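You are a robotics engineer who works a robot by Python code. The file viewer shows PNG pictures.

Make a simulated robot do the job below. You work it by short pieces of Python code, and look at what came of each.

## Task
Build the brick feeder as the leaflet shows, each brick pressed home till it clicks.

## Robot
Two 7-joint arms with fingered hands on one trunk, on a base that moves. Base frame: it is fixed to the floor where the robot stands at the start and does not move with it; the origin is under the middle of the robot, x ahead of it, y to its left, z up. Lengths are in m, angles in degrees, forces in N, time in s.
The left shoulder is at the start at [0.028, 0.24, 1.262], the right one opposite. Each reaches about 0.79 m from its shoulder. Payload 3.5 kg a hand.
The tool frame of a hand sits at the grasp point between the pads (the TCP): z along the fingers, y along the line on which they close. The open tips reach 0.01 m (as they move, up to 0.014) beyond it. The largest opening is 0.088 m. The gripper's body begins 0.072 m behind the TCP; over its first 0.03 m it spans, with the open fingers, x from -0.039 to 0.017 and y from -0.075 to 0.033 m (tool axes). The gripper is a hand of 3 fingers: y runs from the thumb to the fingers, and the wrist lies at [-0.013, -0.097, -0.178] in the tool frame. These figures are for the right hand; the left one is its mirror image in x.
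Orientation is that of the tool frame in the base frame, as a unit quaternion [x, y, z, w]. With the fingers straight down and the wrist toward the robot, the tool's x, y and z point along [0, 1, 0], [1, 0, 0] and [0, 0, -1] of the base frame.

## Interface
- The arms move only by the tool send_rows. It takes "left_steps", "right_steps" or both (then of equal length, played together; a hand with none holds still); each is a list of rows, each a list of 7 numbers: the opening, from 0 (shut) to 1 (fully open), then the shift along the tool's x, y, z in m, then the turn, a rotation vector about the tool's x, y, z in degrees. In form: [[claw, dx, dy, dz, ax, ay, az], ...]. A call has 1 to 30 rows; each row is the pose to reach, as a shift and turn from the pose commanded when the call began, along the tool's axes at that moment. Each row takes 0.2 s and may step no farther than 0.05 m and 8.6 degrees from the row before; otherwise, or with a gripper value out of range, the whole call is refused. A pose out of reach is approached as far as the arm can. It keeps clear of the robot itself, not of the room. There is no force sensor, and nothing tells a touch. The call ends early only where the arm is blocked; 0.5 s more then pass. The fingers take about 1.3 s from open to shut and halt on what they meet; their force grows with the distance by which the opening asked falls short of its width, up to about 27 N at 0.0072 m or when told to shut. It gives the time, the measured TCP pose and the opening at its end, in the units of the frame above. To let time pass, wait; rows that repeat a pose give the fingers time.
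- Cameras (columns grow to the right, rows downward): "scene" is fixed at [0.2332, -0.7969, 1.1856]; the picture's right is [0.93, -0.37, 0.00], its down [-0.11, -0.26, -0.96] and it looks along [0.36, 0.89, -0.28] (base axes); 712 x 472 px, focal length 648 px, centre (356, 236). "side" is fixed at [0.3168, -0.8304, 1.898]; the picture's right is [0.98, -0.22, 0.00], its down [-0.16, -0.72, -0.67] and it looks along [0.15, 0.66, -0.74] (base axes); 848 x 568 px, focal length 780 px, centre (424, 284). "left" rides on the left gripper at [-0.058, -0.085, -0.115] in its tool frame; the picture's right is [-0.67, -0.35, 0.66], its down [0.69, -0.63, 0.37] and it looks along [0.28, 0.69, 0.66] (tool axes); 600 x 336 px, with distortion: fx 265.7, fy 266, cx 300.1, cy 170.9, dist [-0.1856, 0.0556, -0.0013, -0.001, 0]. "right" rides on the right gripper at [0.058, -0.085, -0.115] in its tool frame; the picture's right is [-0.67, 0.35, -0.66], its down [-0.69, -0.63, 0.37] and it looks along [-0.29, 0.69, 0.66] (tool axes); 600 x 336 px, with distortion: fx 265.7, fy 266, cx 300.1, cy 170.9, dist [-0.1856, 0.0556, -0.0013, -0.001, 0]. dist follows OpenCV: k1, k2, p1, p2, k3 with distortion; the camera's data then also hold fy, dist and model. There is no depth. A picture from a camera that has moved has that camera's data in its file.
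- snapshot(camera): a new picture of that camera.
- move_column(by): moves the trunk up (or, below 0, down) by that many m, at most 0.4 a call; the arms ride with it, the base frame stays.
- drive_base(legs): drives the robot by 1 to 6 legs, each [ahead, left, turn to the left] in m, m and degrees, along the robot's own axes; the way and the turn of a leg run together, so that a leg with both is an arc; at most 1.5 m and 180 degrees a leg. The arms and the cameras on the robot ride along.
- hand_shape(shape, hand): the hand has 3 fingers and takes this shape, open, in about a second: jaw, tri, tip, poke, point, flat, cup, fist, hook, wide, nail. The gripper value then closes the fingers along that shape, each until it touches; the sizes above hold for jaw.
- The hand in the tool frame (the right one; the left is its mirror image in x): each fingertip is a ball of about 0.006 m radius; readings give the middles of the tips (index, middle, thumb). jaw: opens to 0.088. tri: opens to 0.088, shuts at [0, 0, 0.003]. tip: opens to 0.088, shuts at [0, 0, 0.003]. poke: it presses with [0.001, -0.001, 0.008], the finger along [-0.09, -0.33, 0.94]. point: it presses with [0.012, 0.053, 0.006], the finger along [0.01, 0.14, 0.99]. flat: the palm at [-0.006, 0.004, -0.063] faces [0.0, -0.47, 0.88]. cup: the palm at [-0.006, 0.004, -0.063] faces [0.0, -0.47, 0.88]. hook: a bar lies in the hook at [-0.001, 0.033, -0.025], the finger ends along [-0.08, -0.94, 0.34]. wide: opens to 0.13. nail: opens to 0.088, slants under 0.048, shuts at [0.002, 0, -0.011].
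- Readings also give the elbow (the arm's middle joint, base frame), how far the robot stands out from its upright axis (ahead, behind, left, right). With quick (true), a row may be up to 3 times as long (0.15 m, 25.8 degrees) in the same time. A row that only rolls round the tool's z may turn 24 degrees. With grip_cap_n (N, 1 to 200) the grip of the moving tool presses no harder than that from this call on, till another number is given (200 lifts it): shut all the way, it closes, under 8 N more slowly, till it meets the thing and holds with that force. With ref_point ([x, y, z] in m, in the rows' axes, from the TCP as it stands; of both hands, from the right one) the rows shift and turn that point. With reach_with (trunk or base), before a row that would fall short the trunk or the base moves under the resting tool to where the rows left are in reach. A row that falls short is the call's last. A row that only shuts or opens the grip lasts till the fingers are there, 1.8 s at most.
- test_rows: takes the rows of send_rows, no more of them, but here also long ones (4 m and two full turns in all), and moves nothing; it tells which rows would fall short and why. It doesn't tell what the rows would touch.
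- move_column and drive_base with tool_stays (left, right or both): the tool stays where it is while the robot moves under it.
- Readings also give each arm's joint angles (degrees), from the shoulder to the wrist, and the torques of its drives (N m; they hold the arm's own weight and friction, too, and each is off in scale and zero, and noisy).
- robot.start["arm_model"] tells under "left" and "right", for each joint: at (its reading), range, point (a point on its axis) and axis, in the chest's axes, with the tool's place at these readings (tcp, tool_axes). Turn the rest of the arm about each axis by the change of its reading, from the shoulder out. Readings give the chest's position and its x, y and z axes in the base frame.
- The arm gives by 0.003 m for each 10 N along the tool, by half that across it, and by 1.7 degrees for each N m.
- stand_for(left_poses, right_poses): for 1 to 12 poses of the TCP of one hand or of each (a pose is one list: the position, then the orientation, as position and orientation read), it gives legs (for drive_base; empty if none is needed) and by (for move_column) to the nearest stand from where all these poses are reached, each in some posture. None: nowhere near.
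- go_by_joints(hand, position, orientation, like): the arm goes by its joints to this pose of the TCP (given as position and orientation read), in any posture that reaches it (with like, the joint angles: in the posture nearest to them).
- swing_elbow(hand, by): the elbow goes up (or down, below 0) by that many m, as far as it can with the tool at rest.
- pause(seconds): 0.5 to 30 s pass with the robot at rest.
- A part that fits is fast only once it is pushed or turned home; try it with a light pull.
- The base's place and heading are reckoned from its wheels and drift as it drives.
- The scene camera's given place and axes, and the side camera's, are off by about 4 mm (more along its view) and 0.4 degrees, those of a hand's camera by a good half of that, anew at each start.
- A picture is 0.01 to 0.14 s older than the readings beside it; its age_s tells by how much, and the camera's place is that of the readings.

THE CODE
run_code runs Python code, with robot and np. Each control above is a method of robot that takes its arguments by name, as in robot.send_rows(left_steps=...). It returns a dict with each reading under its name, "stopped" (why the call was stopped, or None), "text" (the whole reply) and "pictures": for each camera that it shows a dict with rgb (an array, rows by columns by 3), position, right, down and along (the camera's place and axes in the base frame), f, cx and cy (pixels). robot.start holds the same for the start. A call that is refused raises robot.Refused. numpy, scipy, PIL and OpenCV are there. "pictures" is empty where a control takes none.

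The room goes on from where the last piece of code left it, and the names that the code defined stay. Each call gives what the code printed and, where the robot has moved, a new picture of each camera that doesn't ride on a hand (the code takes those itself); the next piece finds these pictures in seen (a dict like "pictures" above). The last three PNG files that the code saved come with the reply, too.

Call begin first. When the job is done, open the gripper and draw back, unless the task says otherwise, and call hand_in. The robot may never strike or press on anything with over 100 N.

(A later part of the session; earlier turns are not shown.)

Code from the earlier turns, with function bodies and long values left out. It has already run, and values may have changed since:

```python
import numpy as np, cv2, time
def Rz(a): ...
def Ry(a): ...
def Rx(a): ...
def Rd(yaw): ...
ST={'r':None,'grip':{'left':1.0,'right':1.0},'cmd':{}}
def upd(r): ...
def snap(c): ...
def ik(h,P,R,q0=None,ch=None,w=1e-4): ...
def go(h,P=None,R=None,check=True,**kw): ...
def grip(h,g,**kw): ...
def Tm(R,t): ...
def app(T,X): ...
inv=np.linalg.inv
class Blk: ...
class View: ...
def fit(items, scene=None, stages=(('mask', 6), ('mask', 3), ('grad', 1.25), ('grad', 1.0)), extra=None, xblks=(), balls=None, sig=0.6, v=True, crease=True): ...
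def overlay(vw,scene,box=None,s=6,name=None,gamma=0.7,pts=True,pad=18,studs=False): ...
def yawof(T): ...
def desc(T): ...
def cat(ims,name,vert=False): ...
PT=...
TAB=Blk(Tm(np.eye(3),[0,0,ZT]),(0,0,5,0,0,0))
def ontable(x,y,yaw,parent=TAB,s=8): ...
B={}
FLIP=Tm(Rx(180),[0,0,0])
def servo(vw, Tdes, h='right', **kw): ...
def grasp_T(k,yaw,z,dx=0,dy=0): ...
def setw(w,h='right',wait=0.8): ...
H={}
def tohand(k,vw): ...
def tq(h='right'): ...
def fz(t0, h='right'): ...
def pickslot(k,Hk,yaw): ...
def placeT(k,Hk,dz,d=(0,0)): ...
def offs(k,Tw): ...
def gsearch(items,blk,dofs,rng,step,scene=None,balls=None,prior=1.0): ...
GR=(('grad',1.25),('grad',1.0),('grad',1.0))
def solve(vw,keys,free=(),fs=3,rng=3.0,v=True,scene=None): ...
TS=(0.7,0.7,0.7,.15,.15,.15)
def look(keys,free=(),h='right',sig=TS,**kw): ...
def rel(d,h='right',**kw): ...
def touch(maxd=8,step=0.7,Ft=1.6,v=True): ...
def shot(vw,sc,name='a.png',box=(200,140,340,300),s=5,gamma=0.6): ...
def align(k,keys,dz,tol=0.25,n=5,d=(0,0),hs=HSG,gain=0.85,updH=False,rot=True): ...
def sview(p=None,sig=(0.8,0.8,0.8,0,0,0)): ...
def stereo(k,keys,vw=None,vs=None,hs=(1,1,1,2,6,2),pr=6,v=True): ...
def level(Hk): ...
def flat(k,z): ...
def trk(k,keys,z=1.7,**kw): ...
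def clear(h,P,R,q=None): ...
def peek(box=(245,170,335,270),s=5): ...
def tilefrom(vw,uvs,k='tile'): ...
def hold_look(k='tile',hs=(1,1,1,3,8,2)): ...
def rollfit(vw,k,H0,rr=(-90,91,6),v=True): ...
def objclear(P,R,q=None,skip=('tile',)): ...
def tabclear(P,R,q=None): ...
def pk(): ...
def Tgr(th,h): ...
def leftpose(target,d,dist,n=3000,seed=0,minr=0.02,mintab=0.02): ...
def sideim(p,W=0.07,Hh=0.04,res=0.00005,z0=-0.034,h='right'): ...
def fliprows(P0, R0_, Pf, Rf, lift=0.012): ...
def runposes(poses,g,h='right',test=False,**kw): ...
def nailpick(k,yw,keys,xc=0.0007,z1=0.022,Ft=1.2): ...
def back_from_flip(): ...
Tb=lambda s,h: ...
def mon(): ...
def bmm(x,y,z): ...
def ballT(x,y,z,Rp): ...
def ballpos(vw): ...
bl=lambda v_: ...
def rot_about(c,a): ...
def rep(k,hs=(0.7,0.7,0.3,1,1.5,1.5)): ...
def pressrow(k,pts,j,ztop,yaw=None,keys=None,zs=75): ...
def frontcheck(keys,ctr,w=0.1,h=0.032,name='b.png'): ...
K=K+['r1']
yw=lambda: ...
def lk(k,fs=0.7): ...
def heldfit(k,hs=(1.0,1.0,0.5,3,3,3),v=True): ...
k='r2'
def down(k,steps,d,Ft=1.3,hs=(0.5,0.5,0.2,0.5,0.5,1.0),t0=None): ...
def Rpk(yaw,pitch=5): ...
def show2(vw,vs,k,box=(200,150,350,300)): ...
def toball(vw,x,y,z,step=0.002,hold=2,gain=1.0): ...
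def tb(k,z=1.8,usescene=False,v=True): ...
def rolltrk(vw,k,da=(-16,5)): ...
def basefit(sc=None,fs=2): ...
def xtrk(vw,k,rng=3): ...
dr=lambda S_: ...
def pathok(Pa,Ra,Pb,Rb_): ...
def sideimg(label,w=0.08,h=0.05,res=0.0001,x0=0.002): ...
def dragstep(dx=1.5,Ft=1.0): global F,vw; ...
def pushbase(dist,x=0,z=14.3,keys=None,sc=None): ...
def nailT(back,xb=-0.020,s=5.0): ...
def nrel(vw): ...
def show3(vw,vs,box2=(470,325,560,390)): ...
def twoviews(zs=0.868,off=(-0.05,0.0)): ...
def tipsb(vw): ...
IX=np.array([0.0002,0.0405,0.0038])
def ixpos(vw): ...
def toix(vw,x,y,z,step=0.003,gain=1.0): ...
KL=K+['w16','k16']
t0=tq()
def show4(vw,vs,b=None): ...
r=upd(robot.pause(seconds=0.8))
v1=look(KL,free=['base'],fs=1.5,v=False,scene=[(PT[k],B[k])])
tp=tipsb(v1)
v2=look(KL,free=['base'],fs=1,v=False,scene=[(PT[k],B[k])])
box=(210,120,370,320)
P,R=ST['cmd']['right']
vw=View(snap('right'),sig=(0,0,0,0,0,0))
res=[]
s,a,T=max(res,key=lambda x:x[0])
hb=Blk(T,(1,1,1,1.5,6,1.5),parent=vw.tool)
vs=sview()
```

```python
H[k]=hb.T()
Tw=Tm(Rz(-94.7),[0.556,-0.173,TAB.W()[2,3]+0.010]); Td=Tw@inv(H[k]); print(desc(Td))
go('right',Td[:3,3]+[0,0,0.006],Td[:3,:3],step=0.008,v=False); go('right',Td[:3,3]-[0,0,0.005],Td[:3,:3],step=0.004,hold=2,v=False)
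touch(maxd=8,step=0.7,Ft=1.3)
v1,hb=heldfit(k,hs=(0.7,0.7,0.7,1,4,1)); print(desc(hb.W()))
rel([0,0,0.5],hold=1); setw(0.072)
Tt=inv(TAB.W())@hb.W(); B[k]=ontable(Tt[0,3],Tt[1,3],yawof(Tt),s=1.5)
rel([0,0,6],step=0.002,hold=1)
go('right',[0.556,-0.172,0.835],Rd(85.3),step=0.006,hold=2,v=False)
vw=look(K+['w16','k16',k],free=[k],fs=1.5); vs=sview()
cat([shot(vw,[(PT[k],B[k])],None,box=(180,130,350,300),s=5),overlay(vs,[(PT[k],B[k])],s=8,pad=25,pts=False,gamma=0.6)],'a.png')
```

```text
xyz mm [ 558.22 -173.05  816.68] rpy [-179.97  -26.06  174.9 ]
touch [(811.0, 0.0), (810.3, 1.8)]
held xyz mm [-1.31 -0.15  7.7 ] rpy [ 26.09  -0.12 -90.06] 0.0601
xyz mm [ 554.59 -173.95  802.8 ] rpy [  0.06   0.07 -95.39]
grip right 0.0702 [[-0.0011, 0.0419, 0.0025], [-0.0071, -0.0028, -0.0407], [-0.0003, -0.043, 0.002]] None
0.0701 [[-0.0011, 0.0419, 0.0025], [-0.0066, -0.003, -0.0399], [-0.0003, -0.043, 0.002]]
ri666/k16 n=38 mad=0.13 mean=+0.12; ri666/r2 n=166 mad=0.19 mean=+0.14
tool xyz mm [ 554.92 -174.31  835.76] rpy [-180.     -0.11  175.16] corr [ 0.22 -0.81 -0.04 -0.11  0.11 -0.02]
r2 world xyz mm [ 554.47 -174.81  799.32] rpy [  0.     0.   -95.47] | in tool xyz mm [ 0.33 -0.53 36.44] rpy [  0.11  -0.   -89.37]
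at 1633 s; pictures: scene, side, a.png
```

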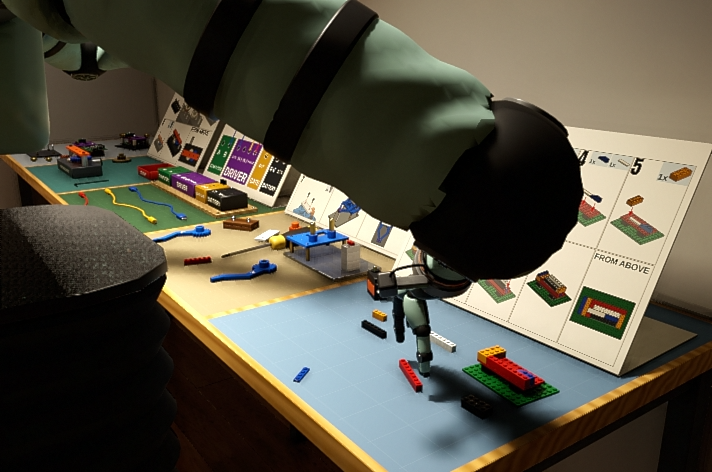

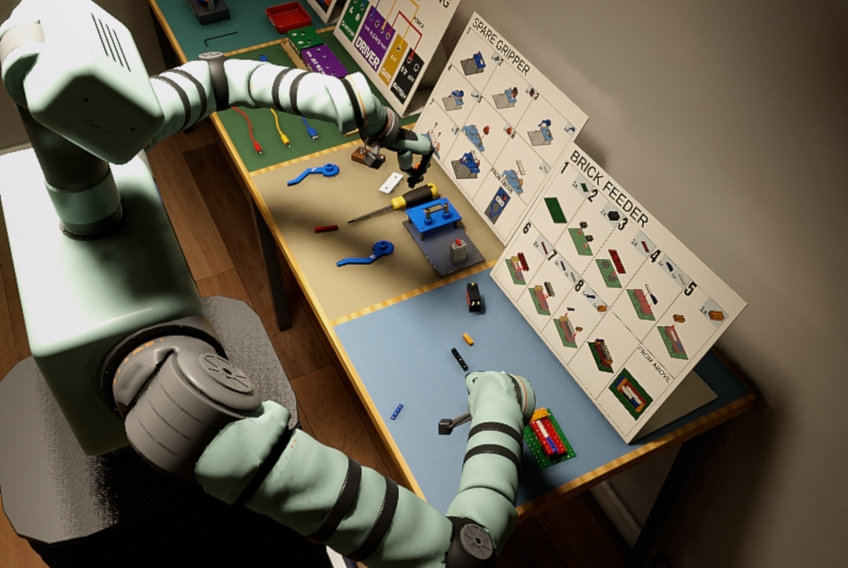

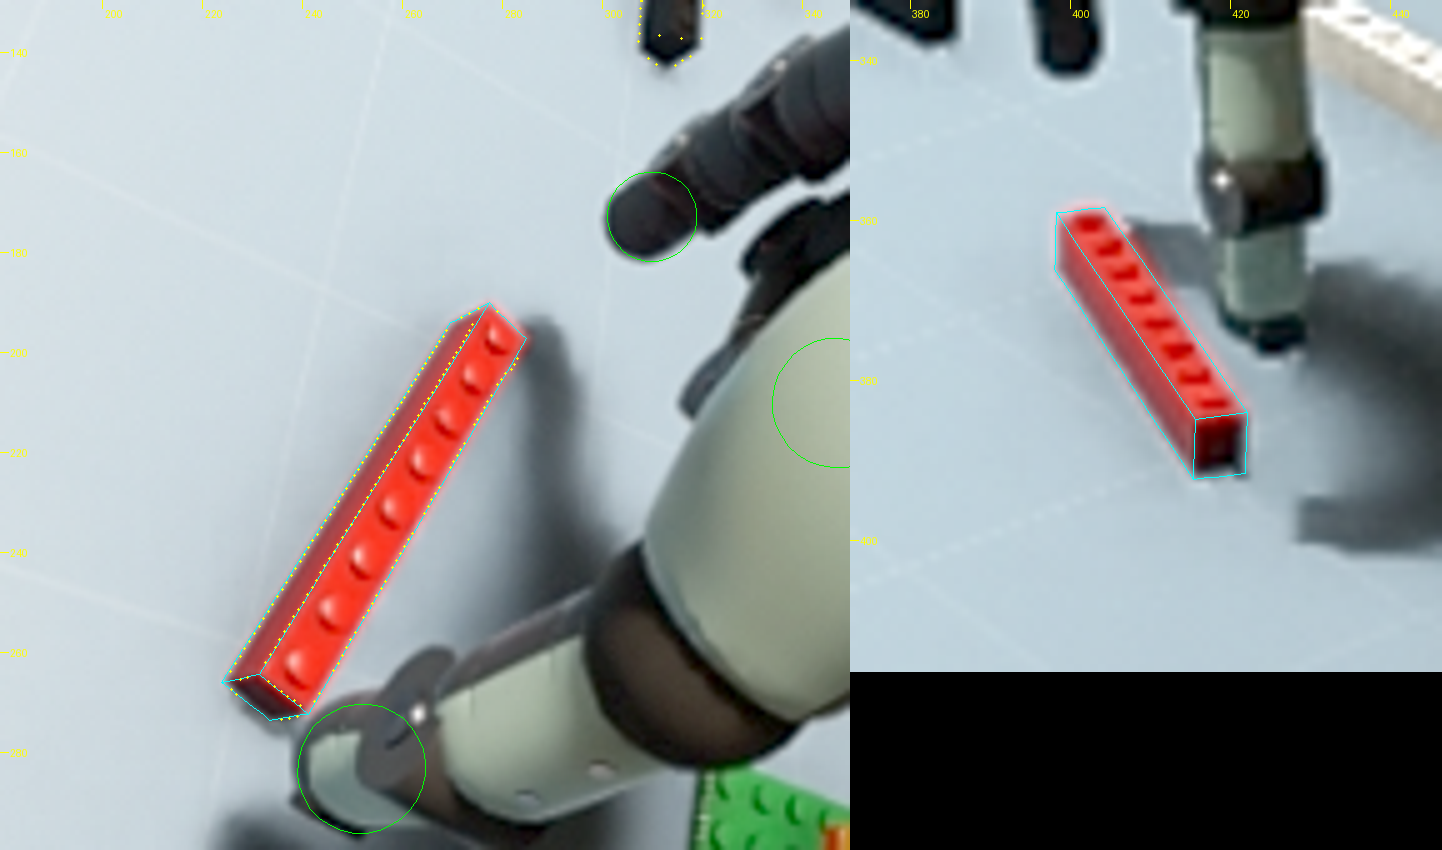

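```python
yw=lambda: yawof(B[k].W())+180
KL=K+['w16','k16',k]
servo(vw,grasp_T(k,yw(),0.018),step=0.005,hold=2,v=False); vw=look(KL,free=[k],fs=0.5,v=False)
servo(vw,grasp_T(k,yw(),0.0125),step=0.003,hold=2,v=False)
def centre(k,keys,tx=0.0,ty=0.0,tol=0.0004,n=3):
    for i in range(n+1):
        vw=look(keys,free=[k],fs=0.5,v=False); Th=inv(vw.tool.W())@B[k].W(); e=Th[:3,3]-[tx,ty,0]
        if np.abs(e[:2]).max()<tol or i==n: break
        rel(ST['cmd']['right'][1]@np.array([e[0],e[1],0])*800,hold=2)
    print('in tool',desc(Th@FLIP)); return vw
vw=centre(k,KL,tx=0.0002); touch(maxd=6,step=0.6,Ft=1.3); rel([0,0,0.7],hold=2)
vw=centre(k,KL,tx=0.0002,tol=0.0006,n=1)
grip('right',0.0,grip_cap_n=3); r=upd(robot.pause(seconds=0.8)); print(r['right_grip_width'],r['right_fingertips'][::2])
v1=look(KL,free=[k],fs=0.7,v=False); tohand(k,v1); print(desc(H[k]@FLIP))
rel([0,0,10],step=0.003,hold=2); v2,hb=heldfit(k,hs=(0.7,0.7,0.5,1,4,1))
box=(220,150,340,300); cat([shot(v1,[(PT[k],B[k])],None,box,s=6),shot(v2,[(PT[k],hb)],None,box,s=6)],'a.png')
```

```text
in tool xyz mm [ 0.77 -0.61 11.89] rpy [ -0.13  -0.03 -89.7 ]
touch [(810.3, 0.1), (809.8, 0.2), (809.8, -0.1), (810.4, -0.2), (808.9, 0.4), (808.7, 0.7), (808.6, 2.4)]
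in tool xyz mm [-0.07  0.45 10.  ] rpy [ -0.14  -0.03 -89.74]
grip right 0.0706 [[0.0005, 0.0396, 0.0043], [-0.0073, -0.0029, -0.0443], [-0.0008, -0.0389, 0.0028]] None
0.0657 [[0.0003, 0.0394, 0.0042], [0.0, -0.0372, 0.0037]]
xyz mm [-0.12  1.34 10.18] rpy [ -0.14   0.03 -89.83]
held xyz mm [-0.2   1.77  9.79] rpy [  1.19  -0.32 -89.95] 0.0598
at 1646 s; pictures: scene, side, a.png
```

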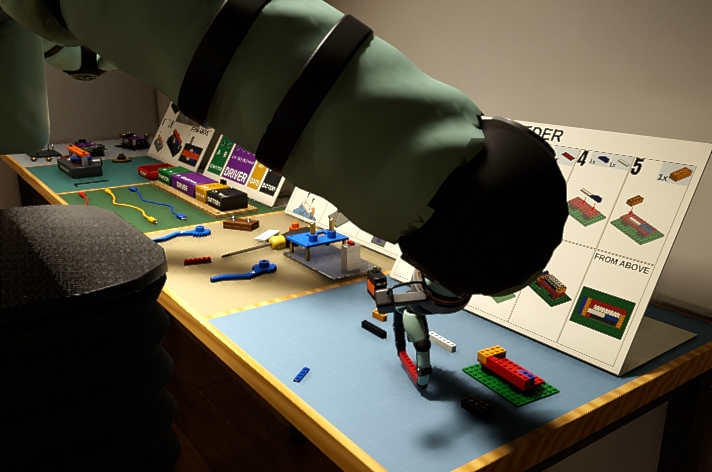

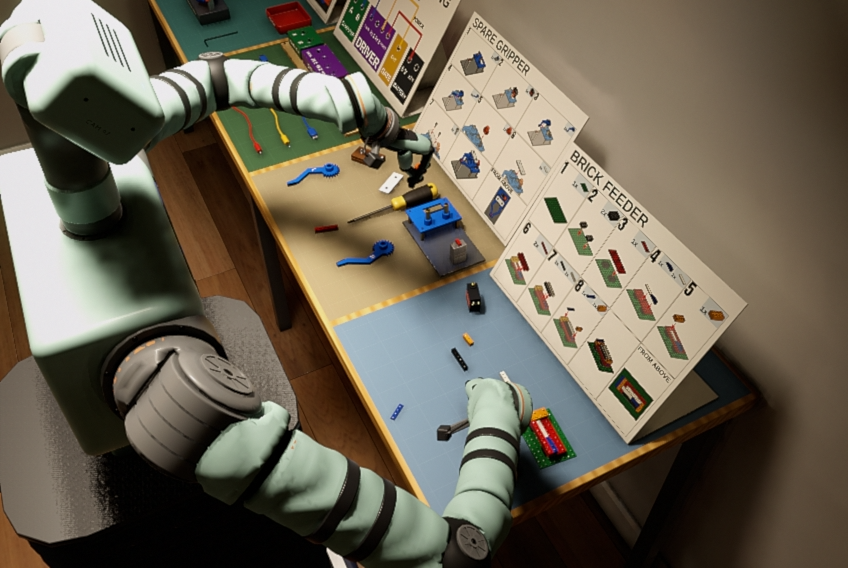

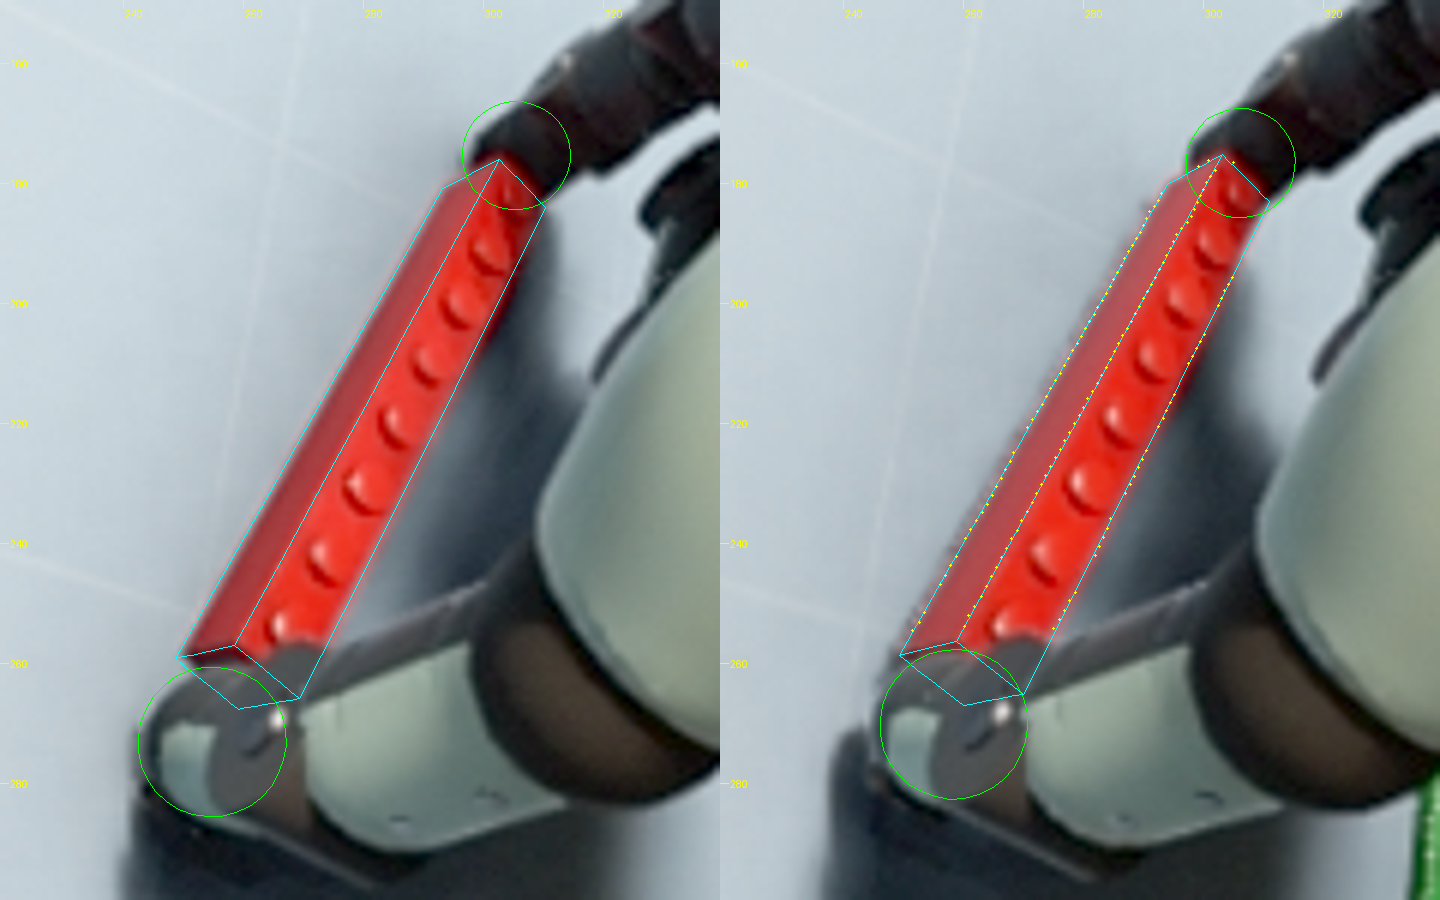

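```python
H[k]=hb.T(); print(pickslot(k,H[k],100))
D=(14.5,3.3)
Tp=placeT(k,level(H[k]),18,d=D); q,e=ik('right',Tp[:3,3]-[0,0,0.016],Tp[:3,:3]); print(desc(Tp),np.round(q),e,clear('right',Tp[:3,3],Tp[:3,:3],q))
P,R=ST['cmd']['right']; go('right',[P[0],P[1],Tp[2,3]+0.005],step=0.008,v=False)
go('right',Tp[:3,3]+[0,0,0.005],Tp[:3,:3],step=0.015,v=False); go('right',Tp[:3,3],Tp[:3,:3],step=0.005,hold=2,v=False)
print(ST['r']['right_joint angles'],ST['r']['right_grip_width'])
vw=View(snap('right'),sig=TS); solve(vw,K+['w16','k16'],free=['base'],fs=1,v=False,scene=[(PT[k],Blk(H[k],parent=vw.tool))]); print(desc(B['base'].W()))
vw,vs,hb=stereo(k,K,hs=(0.7,0.7,0.5,1,3,1),pr=0,v=False); print(np.round(offs(k,hb.W()),2),desc(hb.T()@FLIP))
def show5(vw,vs,hb,box=(200,120,350,310)):
    cat([shot(vw,[(PT[k],hb)],None,box=box),overlay(vs,[(PT[k],hb)],box=(460,320,580,400),s=9,pts=False,gamma=0.6)],'a.png')
show5(vw,vs,hb)
```

```text
180
xyz mm [ 673.03 -240.77  843.11] rpy [ 180.      0.   -169.71] [ 48.  35. -46.  47. 120. -77. -63.] 2.687471972030513e-07 [ 0.0291  0.0928 -0.0102]
[50.2, 39.8, -54.6, 52.9, 125.5, -72.8, -61.3] 0.0598
xyz mm [ 661.37 -218.04  799.32] rpy [  0.     0.   -79.75]
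[14.42  2.95 17.56  1.91  0.05 -0.3 ] xyz mm [-0.06  1.67  9.08] rpy [  2.12  -0.3  -89.8 ]
at 1650 s; pictures: scene, side, a.png
```

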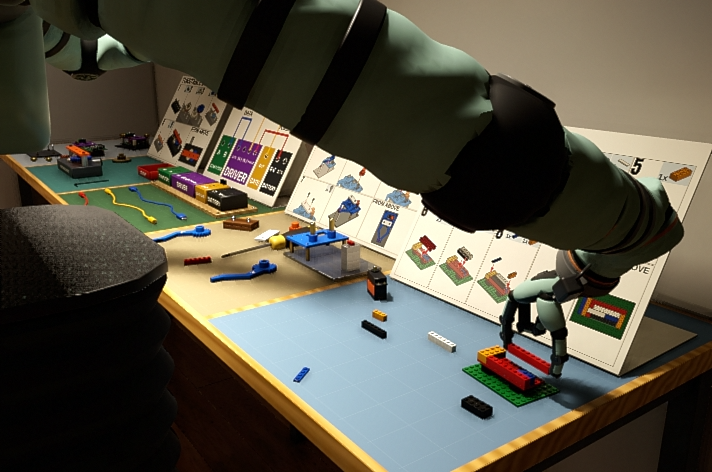

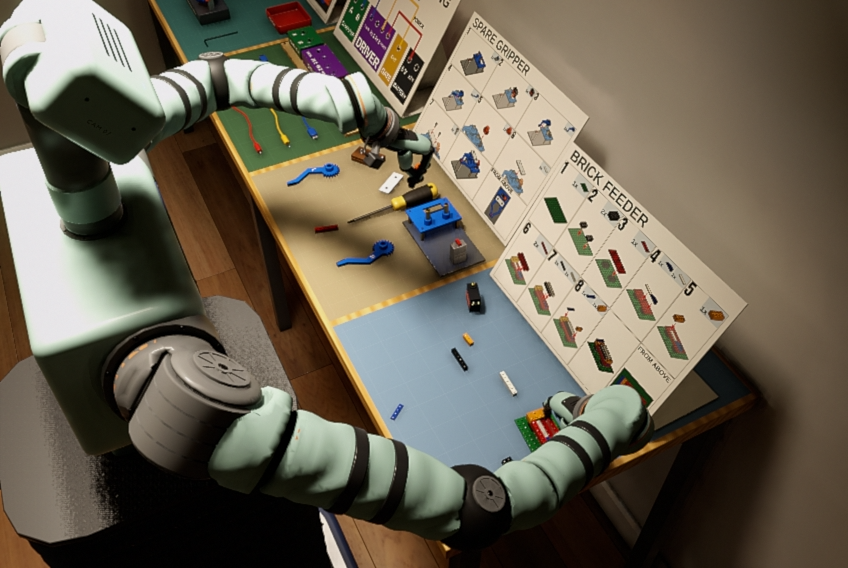

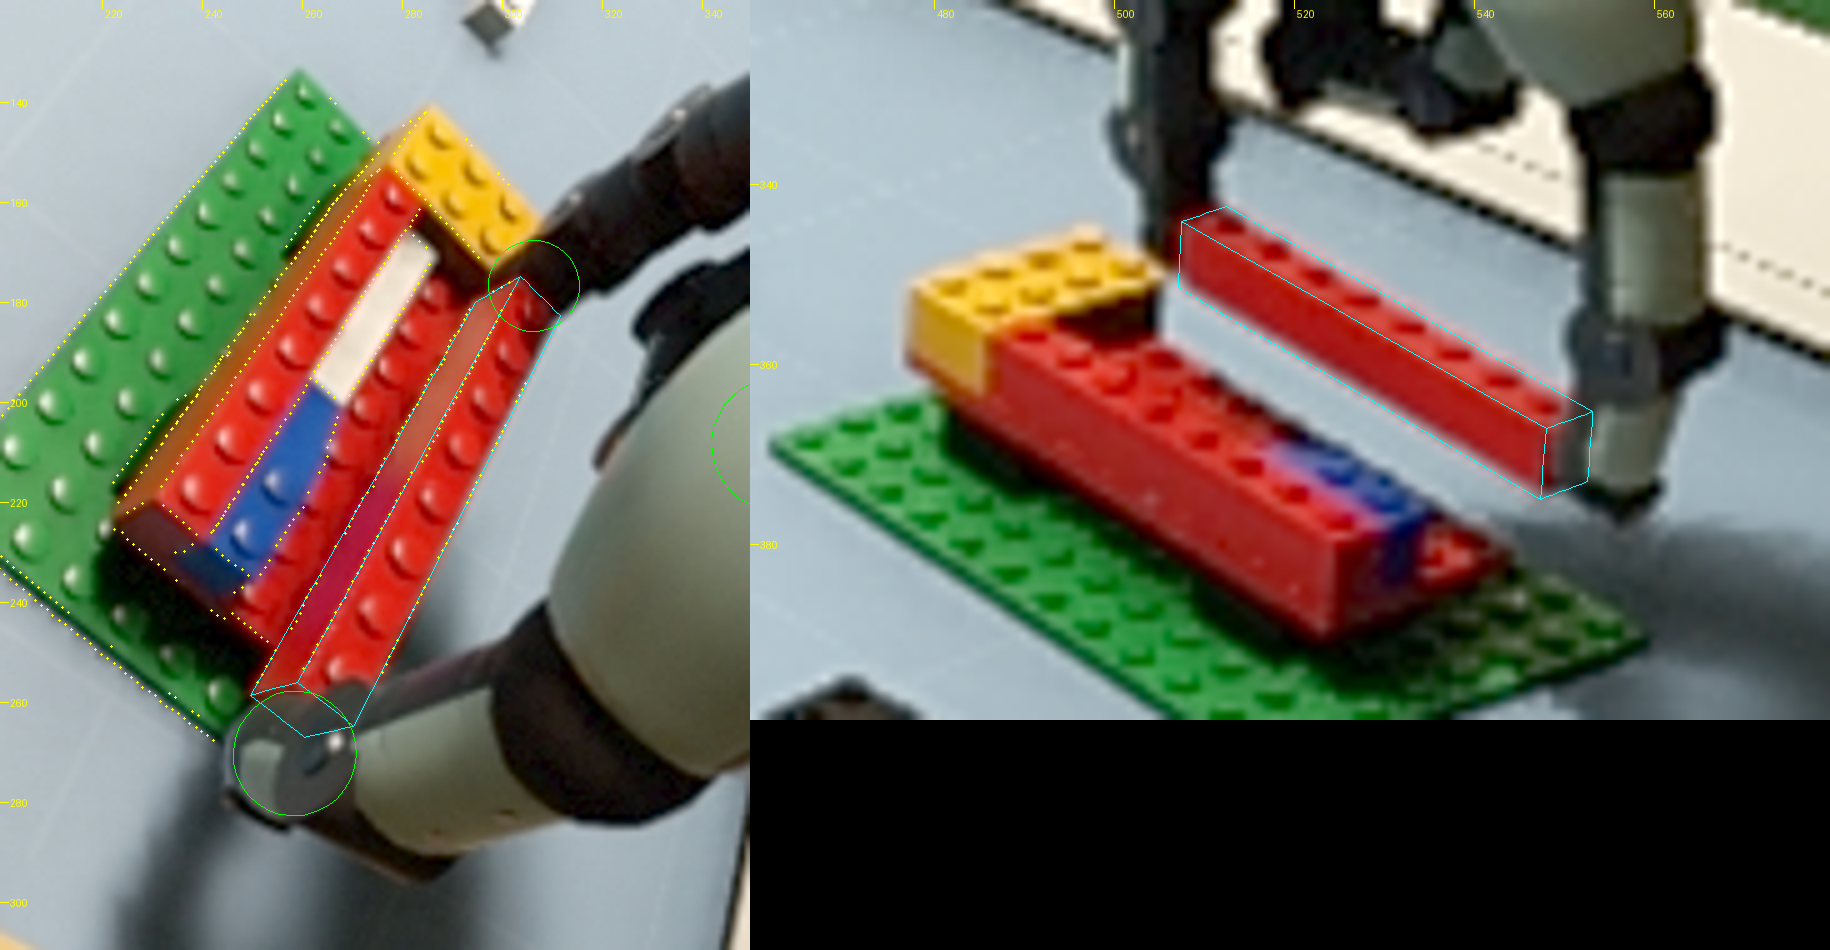

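```python
H[k]=hb.T(); HS1=(0.4,0.4,0.2,0.4,0.7,0.5); D=(15.0,3.4)
servo(vw,placeT(k,level(H[k]),12,d=D),step=0.003,hold=2,v=False)
vw,hb=align(k,K,11,d=D,tol=0.5,n=2,hs=HS1,gain=0.7)
t0=tq()
vw,hb=down(k,[2.5,2,1.5,1.2,0.7,0.6,0.5,0.5,0.5],D,t0=t0,Ft=1.1,hs=HS1)
vs=sview(); show5(vw,vs,hb)
```

```text
align [15.85  2.46 13.01  1.75  0.47  0.27] hand [ 0.04 -0.06  0.01  0.07  0.21 -0.05]
 align [15.93  3.57 11.4   1.66  0.48  0.2 ] hand [ 0.04 -0.05  0.    0.05  0.32  0.01]
 align [15.05  2.91 10.62  1.77  0.48 -0.34] hand [ 0.02 -0.04  0.01  0.04  0.23  0.02]
 down [15.6   2.77  8.31  1.74  0.62 -0.32] F -0.3 hand [ 0.02 -0.03  0.    0.02  0.25  0.05] corr [-0.6 -0.4 -0.2] 0.0598
 down [14.79  3.57  7.03  1.78  0.52 -0.32] F -0.3 hand [ 0.03 -0.04  0.01  0.03  0.24  0.04] corr [-0.6  1.2 -1.3] 0.0598
 down [14.97  3.38  5.13  1.66  0.52 -0.4 ] F -0.1 hand [ 0.05 -0.04 -0.01  0.01  0.36  0.05] corr [ 0.6  0.2 -0.3] 0.0598
 down [15.2   3.25  3.29  1.79  0.41 -0.32] F 0.1 hand [ 0.05 -0.06  0.01  0.07  0.22 -0.  ] corr [0.1 0.  0. ] 0.0598
 down [14.62  3.66  2.64  1.87  0.4  -0.26] F 0.1 hand [ 0.05 -0.08  0.01  0.09  0.16 -0.06] corr [ 0.1  0.2 -0.2] 0.0598
 down [15.2   3.43  2.09  1.74  0.33 -0.2 ] F 0.1 hand [ 0.07 -0.11  0.02  0.12  0.3  -0.11] corr [ 0.3 -0.  -0.8] 0.0598
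 down [15.24  3.48  2.12  1.71  0.35 -0.26] F 0.2 hand [ 0.07 -0.09  0.01  0.1   0.32 -0.07] corr [ 0.3 -0.  -0.8] 0.0598
 down [15.26  3.46  2.12  1.66  0.34 -0.23] F -0.1 hand [ 0.09 -0.11  0.02  0.12  0.36 -0.1 ] corr [ 0.3 -0.  -0.8] 0.0598
 down [14.07  3.2   1.49  1.53  0.32 -0.11] F 0.9 hand [-0.08 -0.11 -0.01  0.15  0.47 -0.21] corr [-0.8 -0.2 -0.2] 0.0597
at 1660 s; pictures: scene, side, a.png
```

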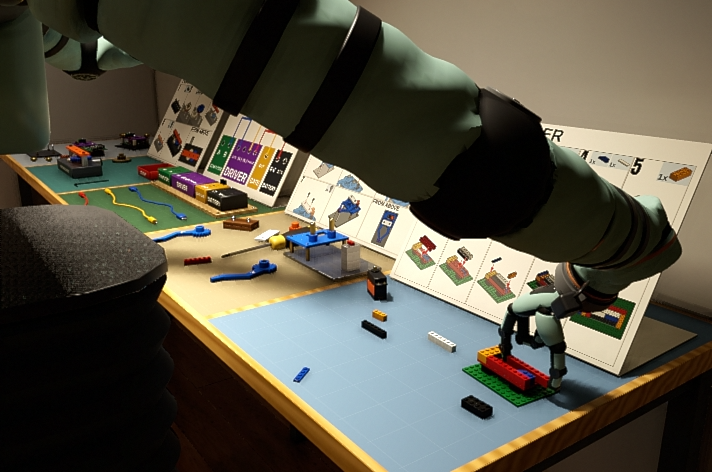

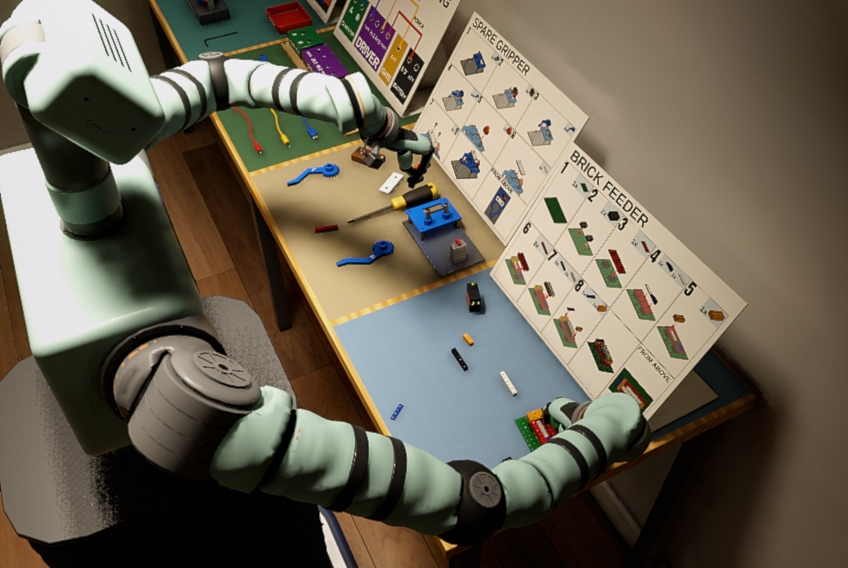

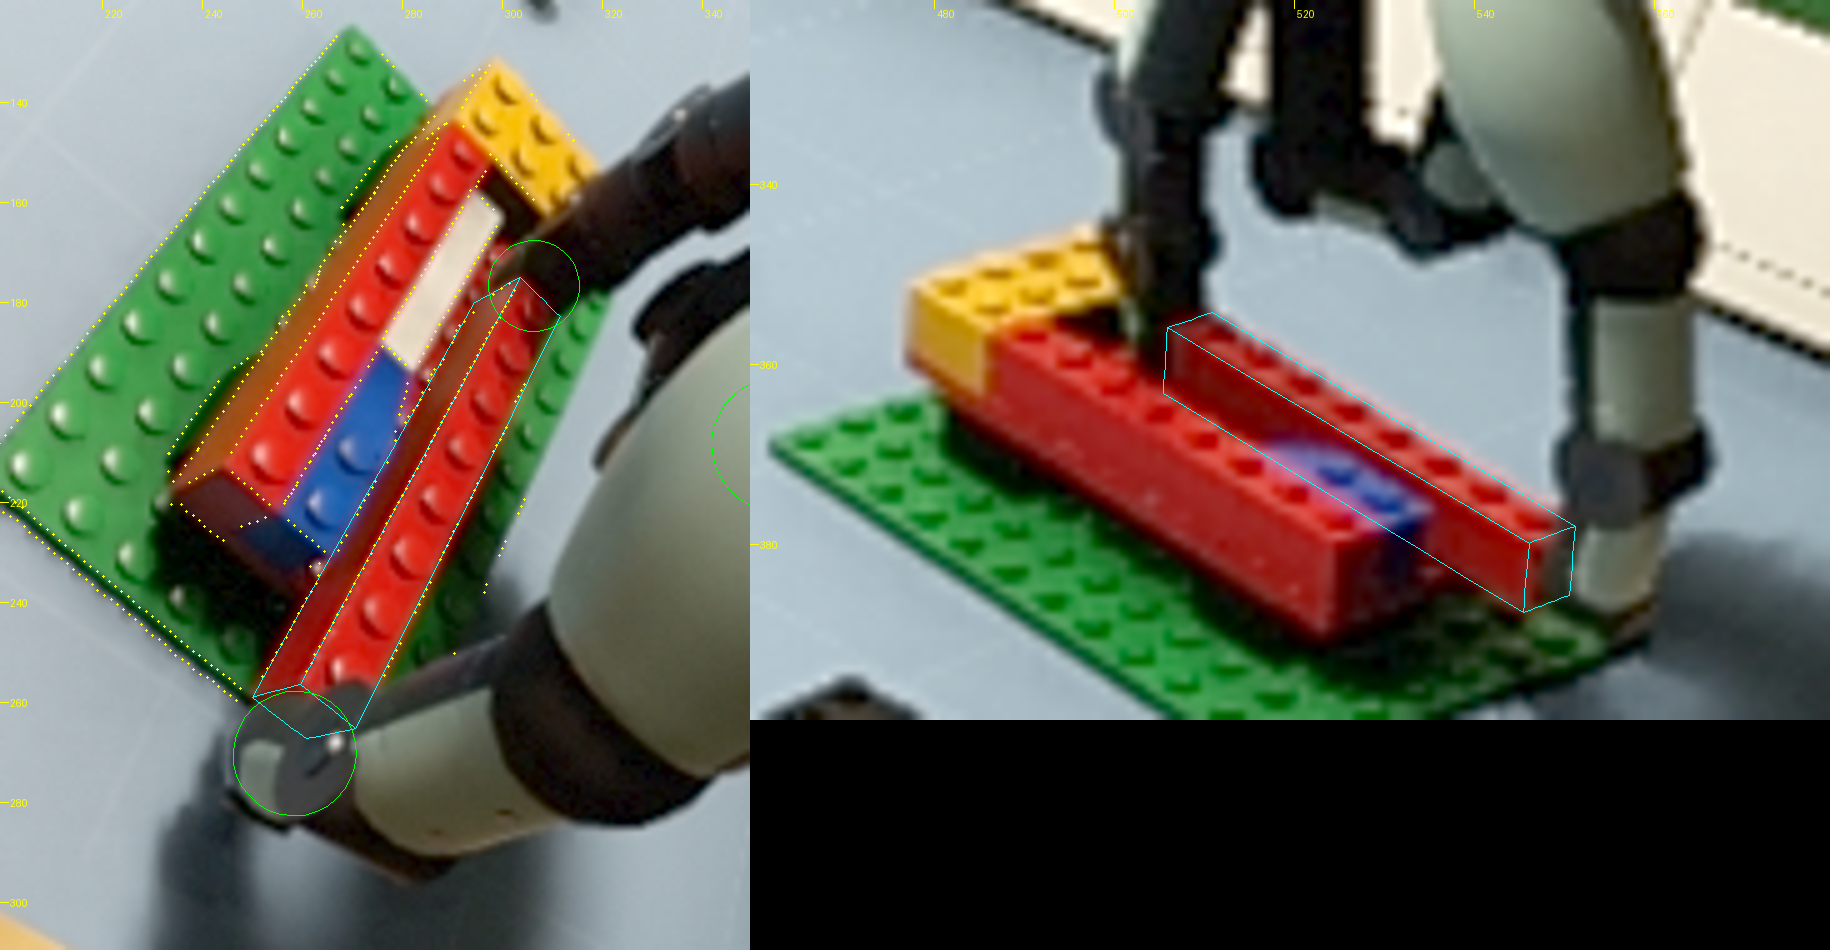

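```python
B[k]=Blk(inv(B['base'].W())@hb.W(),parent=B['base'])
setw(0.066)
vw,vs,o=trk(k,K,z=1.7); print(np.round(o,2),tipsb(vw),round(fz(t0),1))
TH=np.array([0.0002,-0.039,0.003])
pc,Rc=ST['cmd']['right']; c=pc+Rc@TH; R2=Rc@Rx(-11); print('index rises',np.round((R2-Rc)@(IX-TH)*1000,1))
rel([0,0,1.5],step=0.001,hold=1); c[2]+=0.0015
runposes([(c-Rc@Rx(-a)@TH,Rc@Rx(-a)) for a in (1.5,3,5,7,9,11,11,11)],ST['grip']['right'])
vw,vs,o=trk(k,K,z=1.7); print(np.round(o,2),tipsb(vw),round(fz(t0),1),np.round(vw.tool.x,1))
show5(vw,vs,B[k])
```

```text
grip right 0.065 [[0.0002, 0.0401, 0.0035], [-0.0073, -0.0029, -0.0443], [-0.0011, -0.039, 0.0016]] None
0.0655 [[0.0002, 0.0412, 0.0029], [-0.0073, -0.0029, -0.0443], [-0.0003, -0.0394, 0.0018]]
[16.12  2.93  1.69  0.   -0.   -0.13] [[-14.1   7.2  23.5]
 [ 66.5   7.2  24.3]] -0.1
index rises [ 0.2 -1.4 15.2]
[15.81  3.    1.7   0.    0.   -0.84] [[-9.8  8.3 39.4]
 [67.8  8.7 25.6]] 0.0 [ 0.3 -3.5  0.   0.2  0.1 -0.2]
at 1664 s; pictures: scene, side, a.png
```

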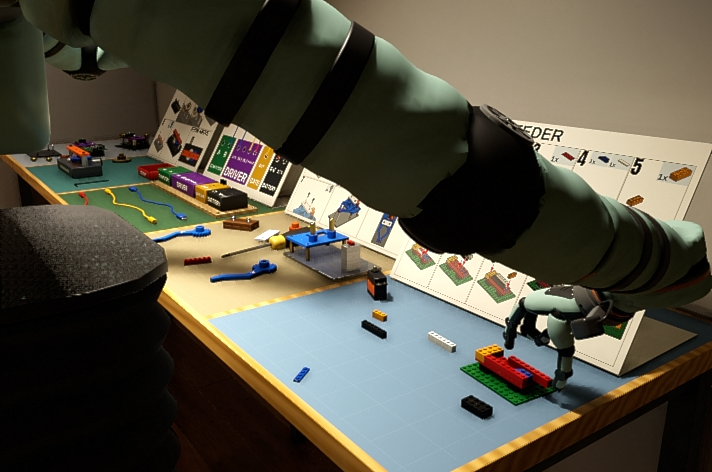

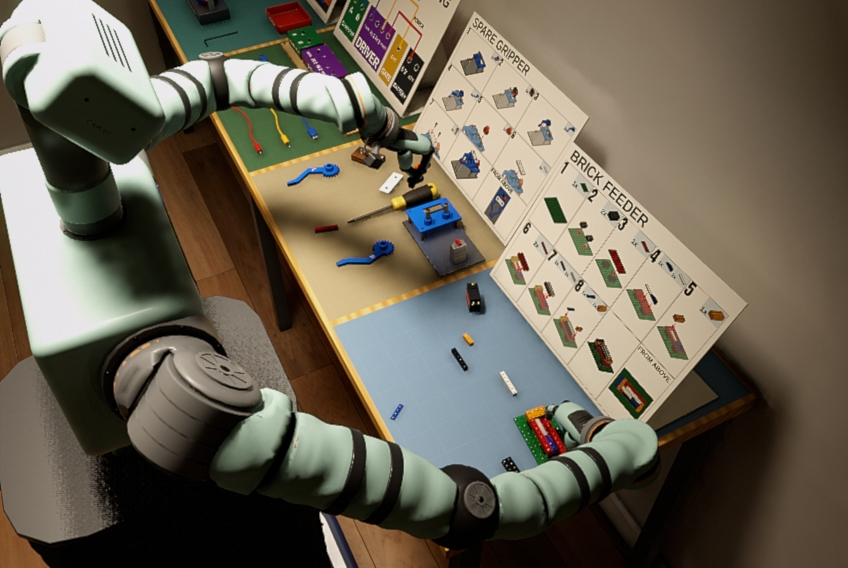

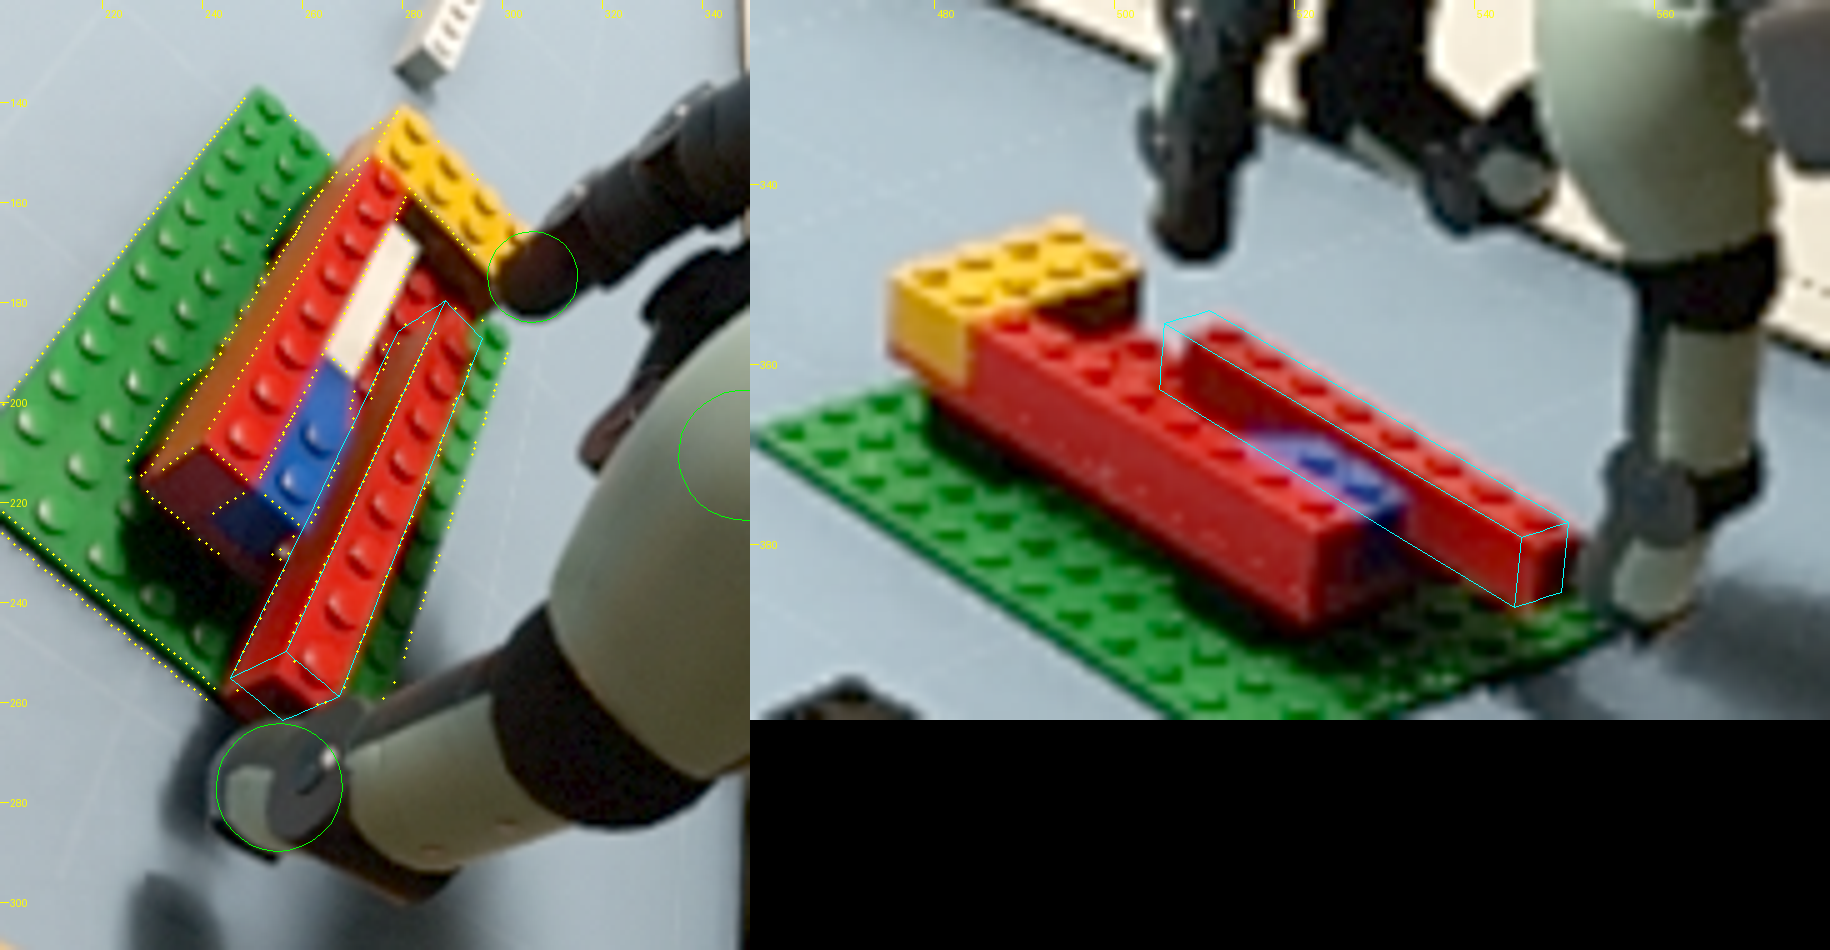

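```python
def trk2(k,z=1.7,rx=3.0,ry=1.2,fs=1.5,keys=None,scene=False):
    keys=keys or K; flat(k,z)
    vw=View(snap('right'),sig=TS); solve(vw,keys+LANDV,free=['base'],fs=fs,v=False,scene=[(PT[k],B[k])])
    b=Blk(B[k].T(),(rx/2,ry/2,0.05,0.05,0.05,1.0),parent=B['base']); it=[(vw,PT[k],b)]; sc=[(PT[j],B[j]) for j in keys]
    gsearch(it,b,[0,1,5],[rx,ry,1.5],[.2,.15,.25],scene=sc,prior=0.3)
    fit([(vw,PT[j],B[j]) for j in keys]+it,stages=GR,v=False); B[k]=Blk(b.T(),parent=B['base'])
    return vw,offs(k,B[k].W())
LANDV=['w16','k16']
T=B[k].T(); T[0,3]+=0.002; B[k]=Blk(T,parent=B['base'])
vw,o=trk2(k,fs=3); print(np.round(o,2),tipsb(vw),desc(B['base'].W()),np.round(vw.tool.x,1))
TH=np.array([-0.0002,-0.0395,0.0022])
def thpos(vw): return app(inv(B['base'].W())@vw.tool.W(),TH)*1000
def toth(vw,x,y,z,step=0.0008,gain=1.0): rel(B['base'].W()[:3,:3]@(np.array([x,y,z])-thpos(vw))*gain,step=step,hold=2)
def endy(o): return 4+o[1]+32*np.radians(o[5])
toth(vw,40+o[0]+8.5,endy(o),22.8); vw,o=trk2(k,fs=0.5); print(np.round(o,2),np.round(thpos(vw),1))
for n in range(4):
    toth(vw,thpos(vw)[0]-1.7,endy(o),22.8); vw,o=trk2(k,fs=0.7); print(np.round(o[[0,1,5]],2),np.round(thpos(vw),1),np.round(B['base'].W()[:2,3]*1000,1))
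vs=sview(); show5(vw,vs,B[k])
```

```text
[18.64  3.01  1.7   0.    0.   -1.08] [[-9.6  8.3 39.6]
 [68.   8.6 25.8]] xyz mm [ 660.68 -214.93  799.32] rpy [  0.     0.   -79.35] [-0.3 -0.5  0.2  0.1  0.1  0.1]
[18.7   2.94  1.7   0.    0.   -1.17] [67.3  5.6 22.3]
[18.08  2.86 -1.81] [65.3  5.3 22.6] [ 660.7 -214.7]
[16.45  3.17  0.03] [63.4  7.2 22.2] [ 660.2 -213.9]
[14.15  3.11 -0.42] [61.5  6.7 23.9] [ 660.6 -214.9]
[12.4  3.1 -0.4] [59.3  7.1 22.3] [ 660.9 -215.4]
at 1670 s; pictures: scene, side, a.png
```

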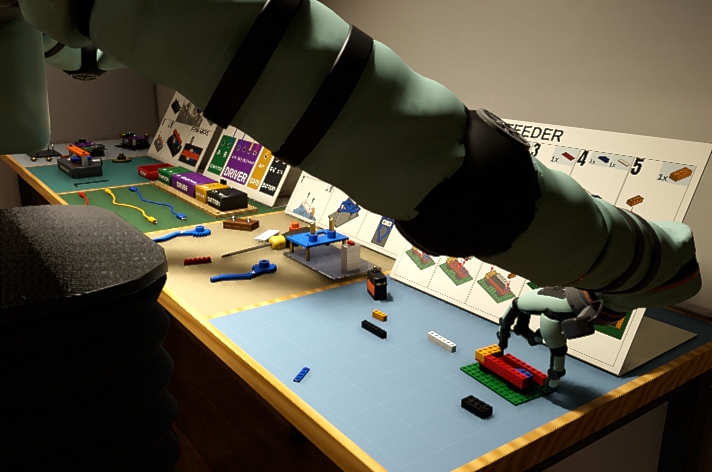

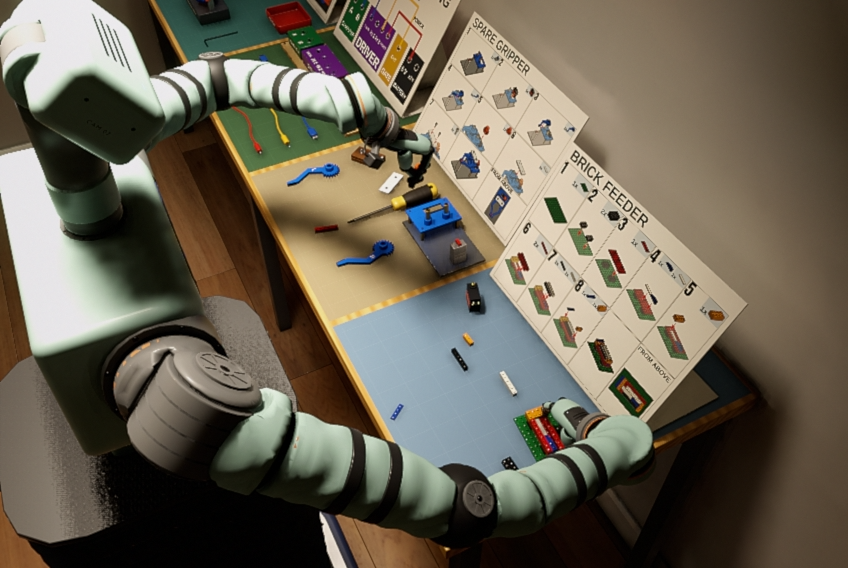

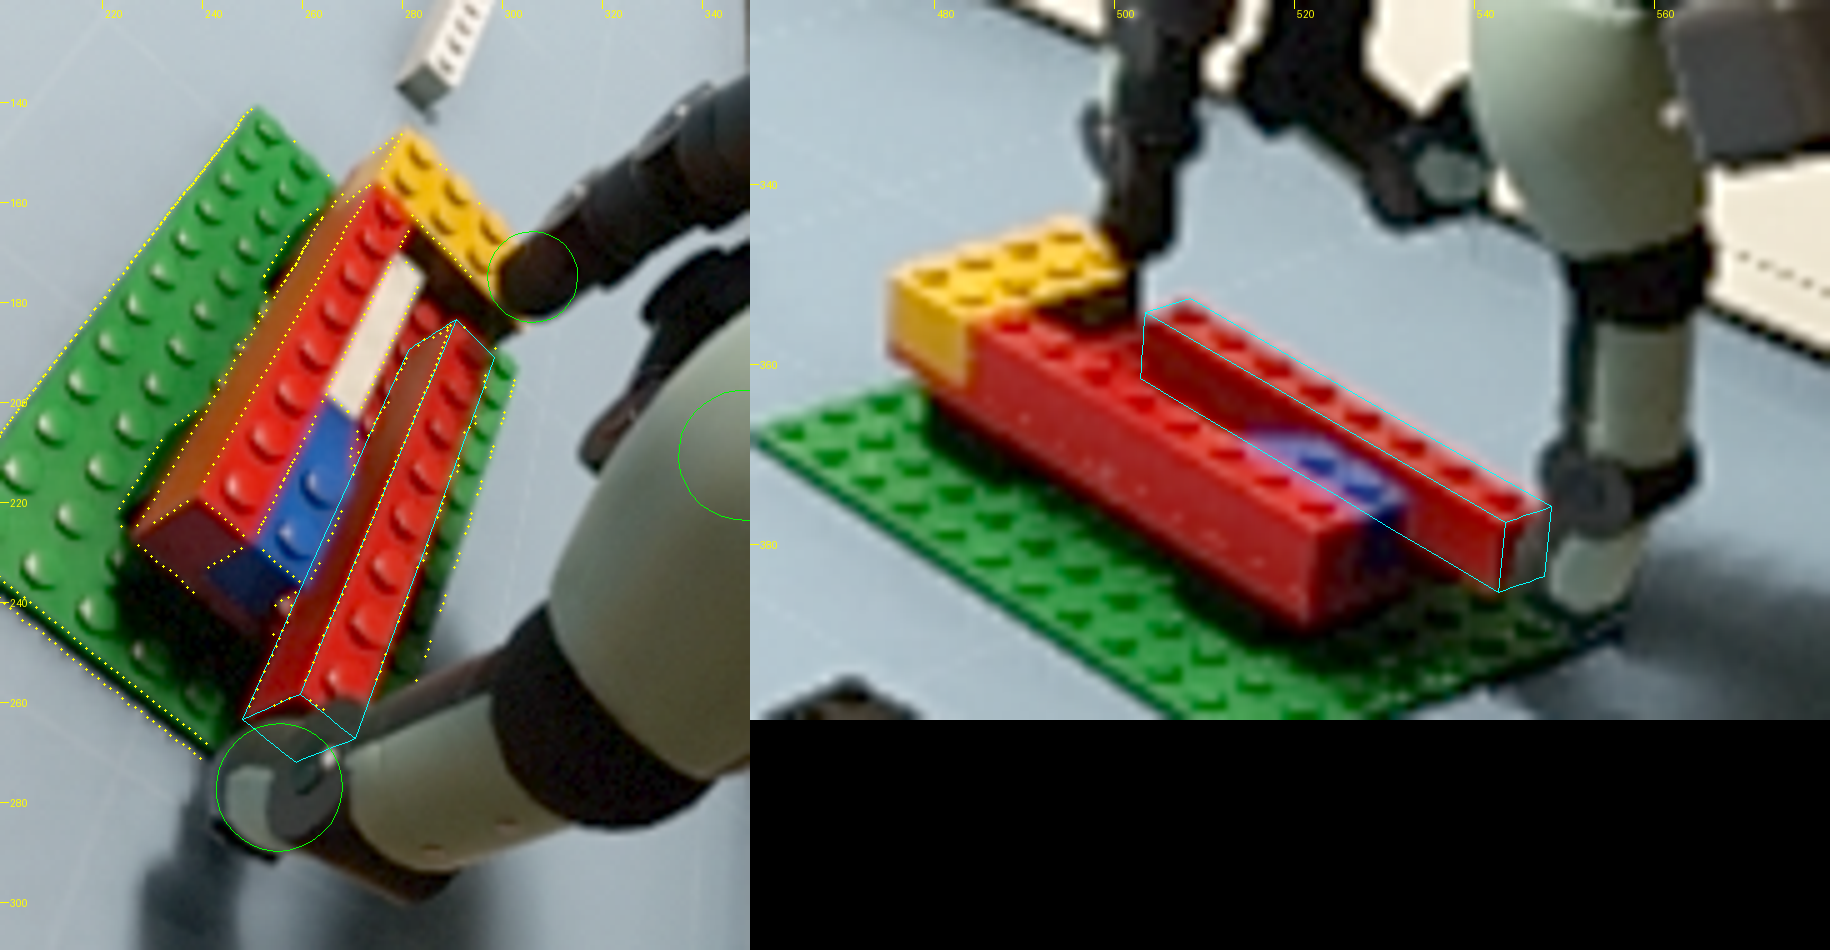

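```python
for n in range(9):
    s=min(1.8,max(o[0]+0.3,0.6)); tp=thpos(vw)
    rel(B['base'].W()[:3,:3]@np.array([-s,np.clip((3.0-(o[1]+32*np.radians(o[5])))*0.5,-0.3,0.3),np.clip((23.0-tp[2])*0.4,-0.3,0.3)]),step=0.0008,hold=2)
    T=B[k].T(); T[0,3]-=min(s,o[0])*0.8e-3; B[k]=Blk(T,parent=B['base'])
    vw,o=trk2(k,fs=0.7,rx=2); print(np.round(o[[0,1,5]],2),np.round(thpos(vw),1),np.round(B['base'].W()[:2,3]*1000,1))
    if o[0]<0.45 or abs(o[1]-3)>1.3 or abs(o[5])>2.5: break
vs=sview(); show5(vw,vs,B[k])
```

```text
[10.62  3.   -0.18] [57.9  7.1 22.8] [ 660.7 -215.2]
[ 9.17  2.94 -0.04] [56.2  7.6 22.3] [ 660.9 -215.5]
[ 7.67  2.87 -0.12] [54.7  7.8 22.6] [ 660.9 -215.1]
[ 6.17  2.86 -0.34] [53.1  7.4 23.3] [ 660.8 -215.1]
[ 4.87  2.75 -0.03] [51.9  7.3 22.5] [ 660.7 -215. ]
[2.86 2.62 0.48] [48.9  7.4 23. ] [ 660.5 -214.9]
[0.41 2.67 0.6 ] [47.4  7.6 23.4] [ 660.7 -214.9]
at 1678 s; pictures: scene, side, a.png
```

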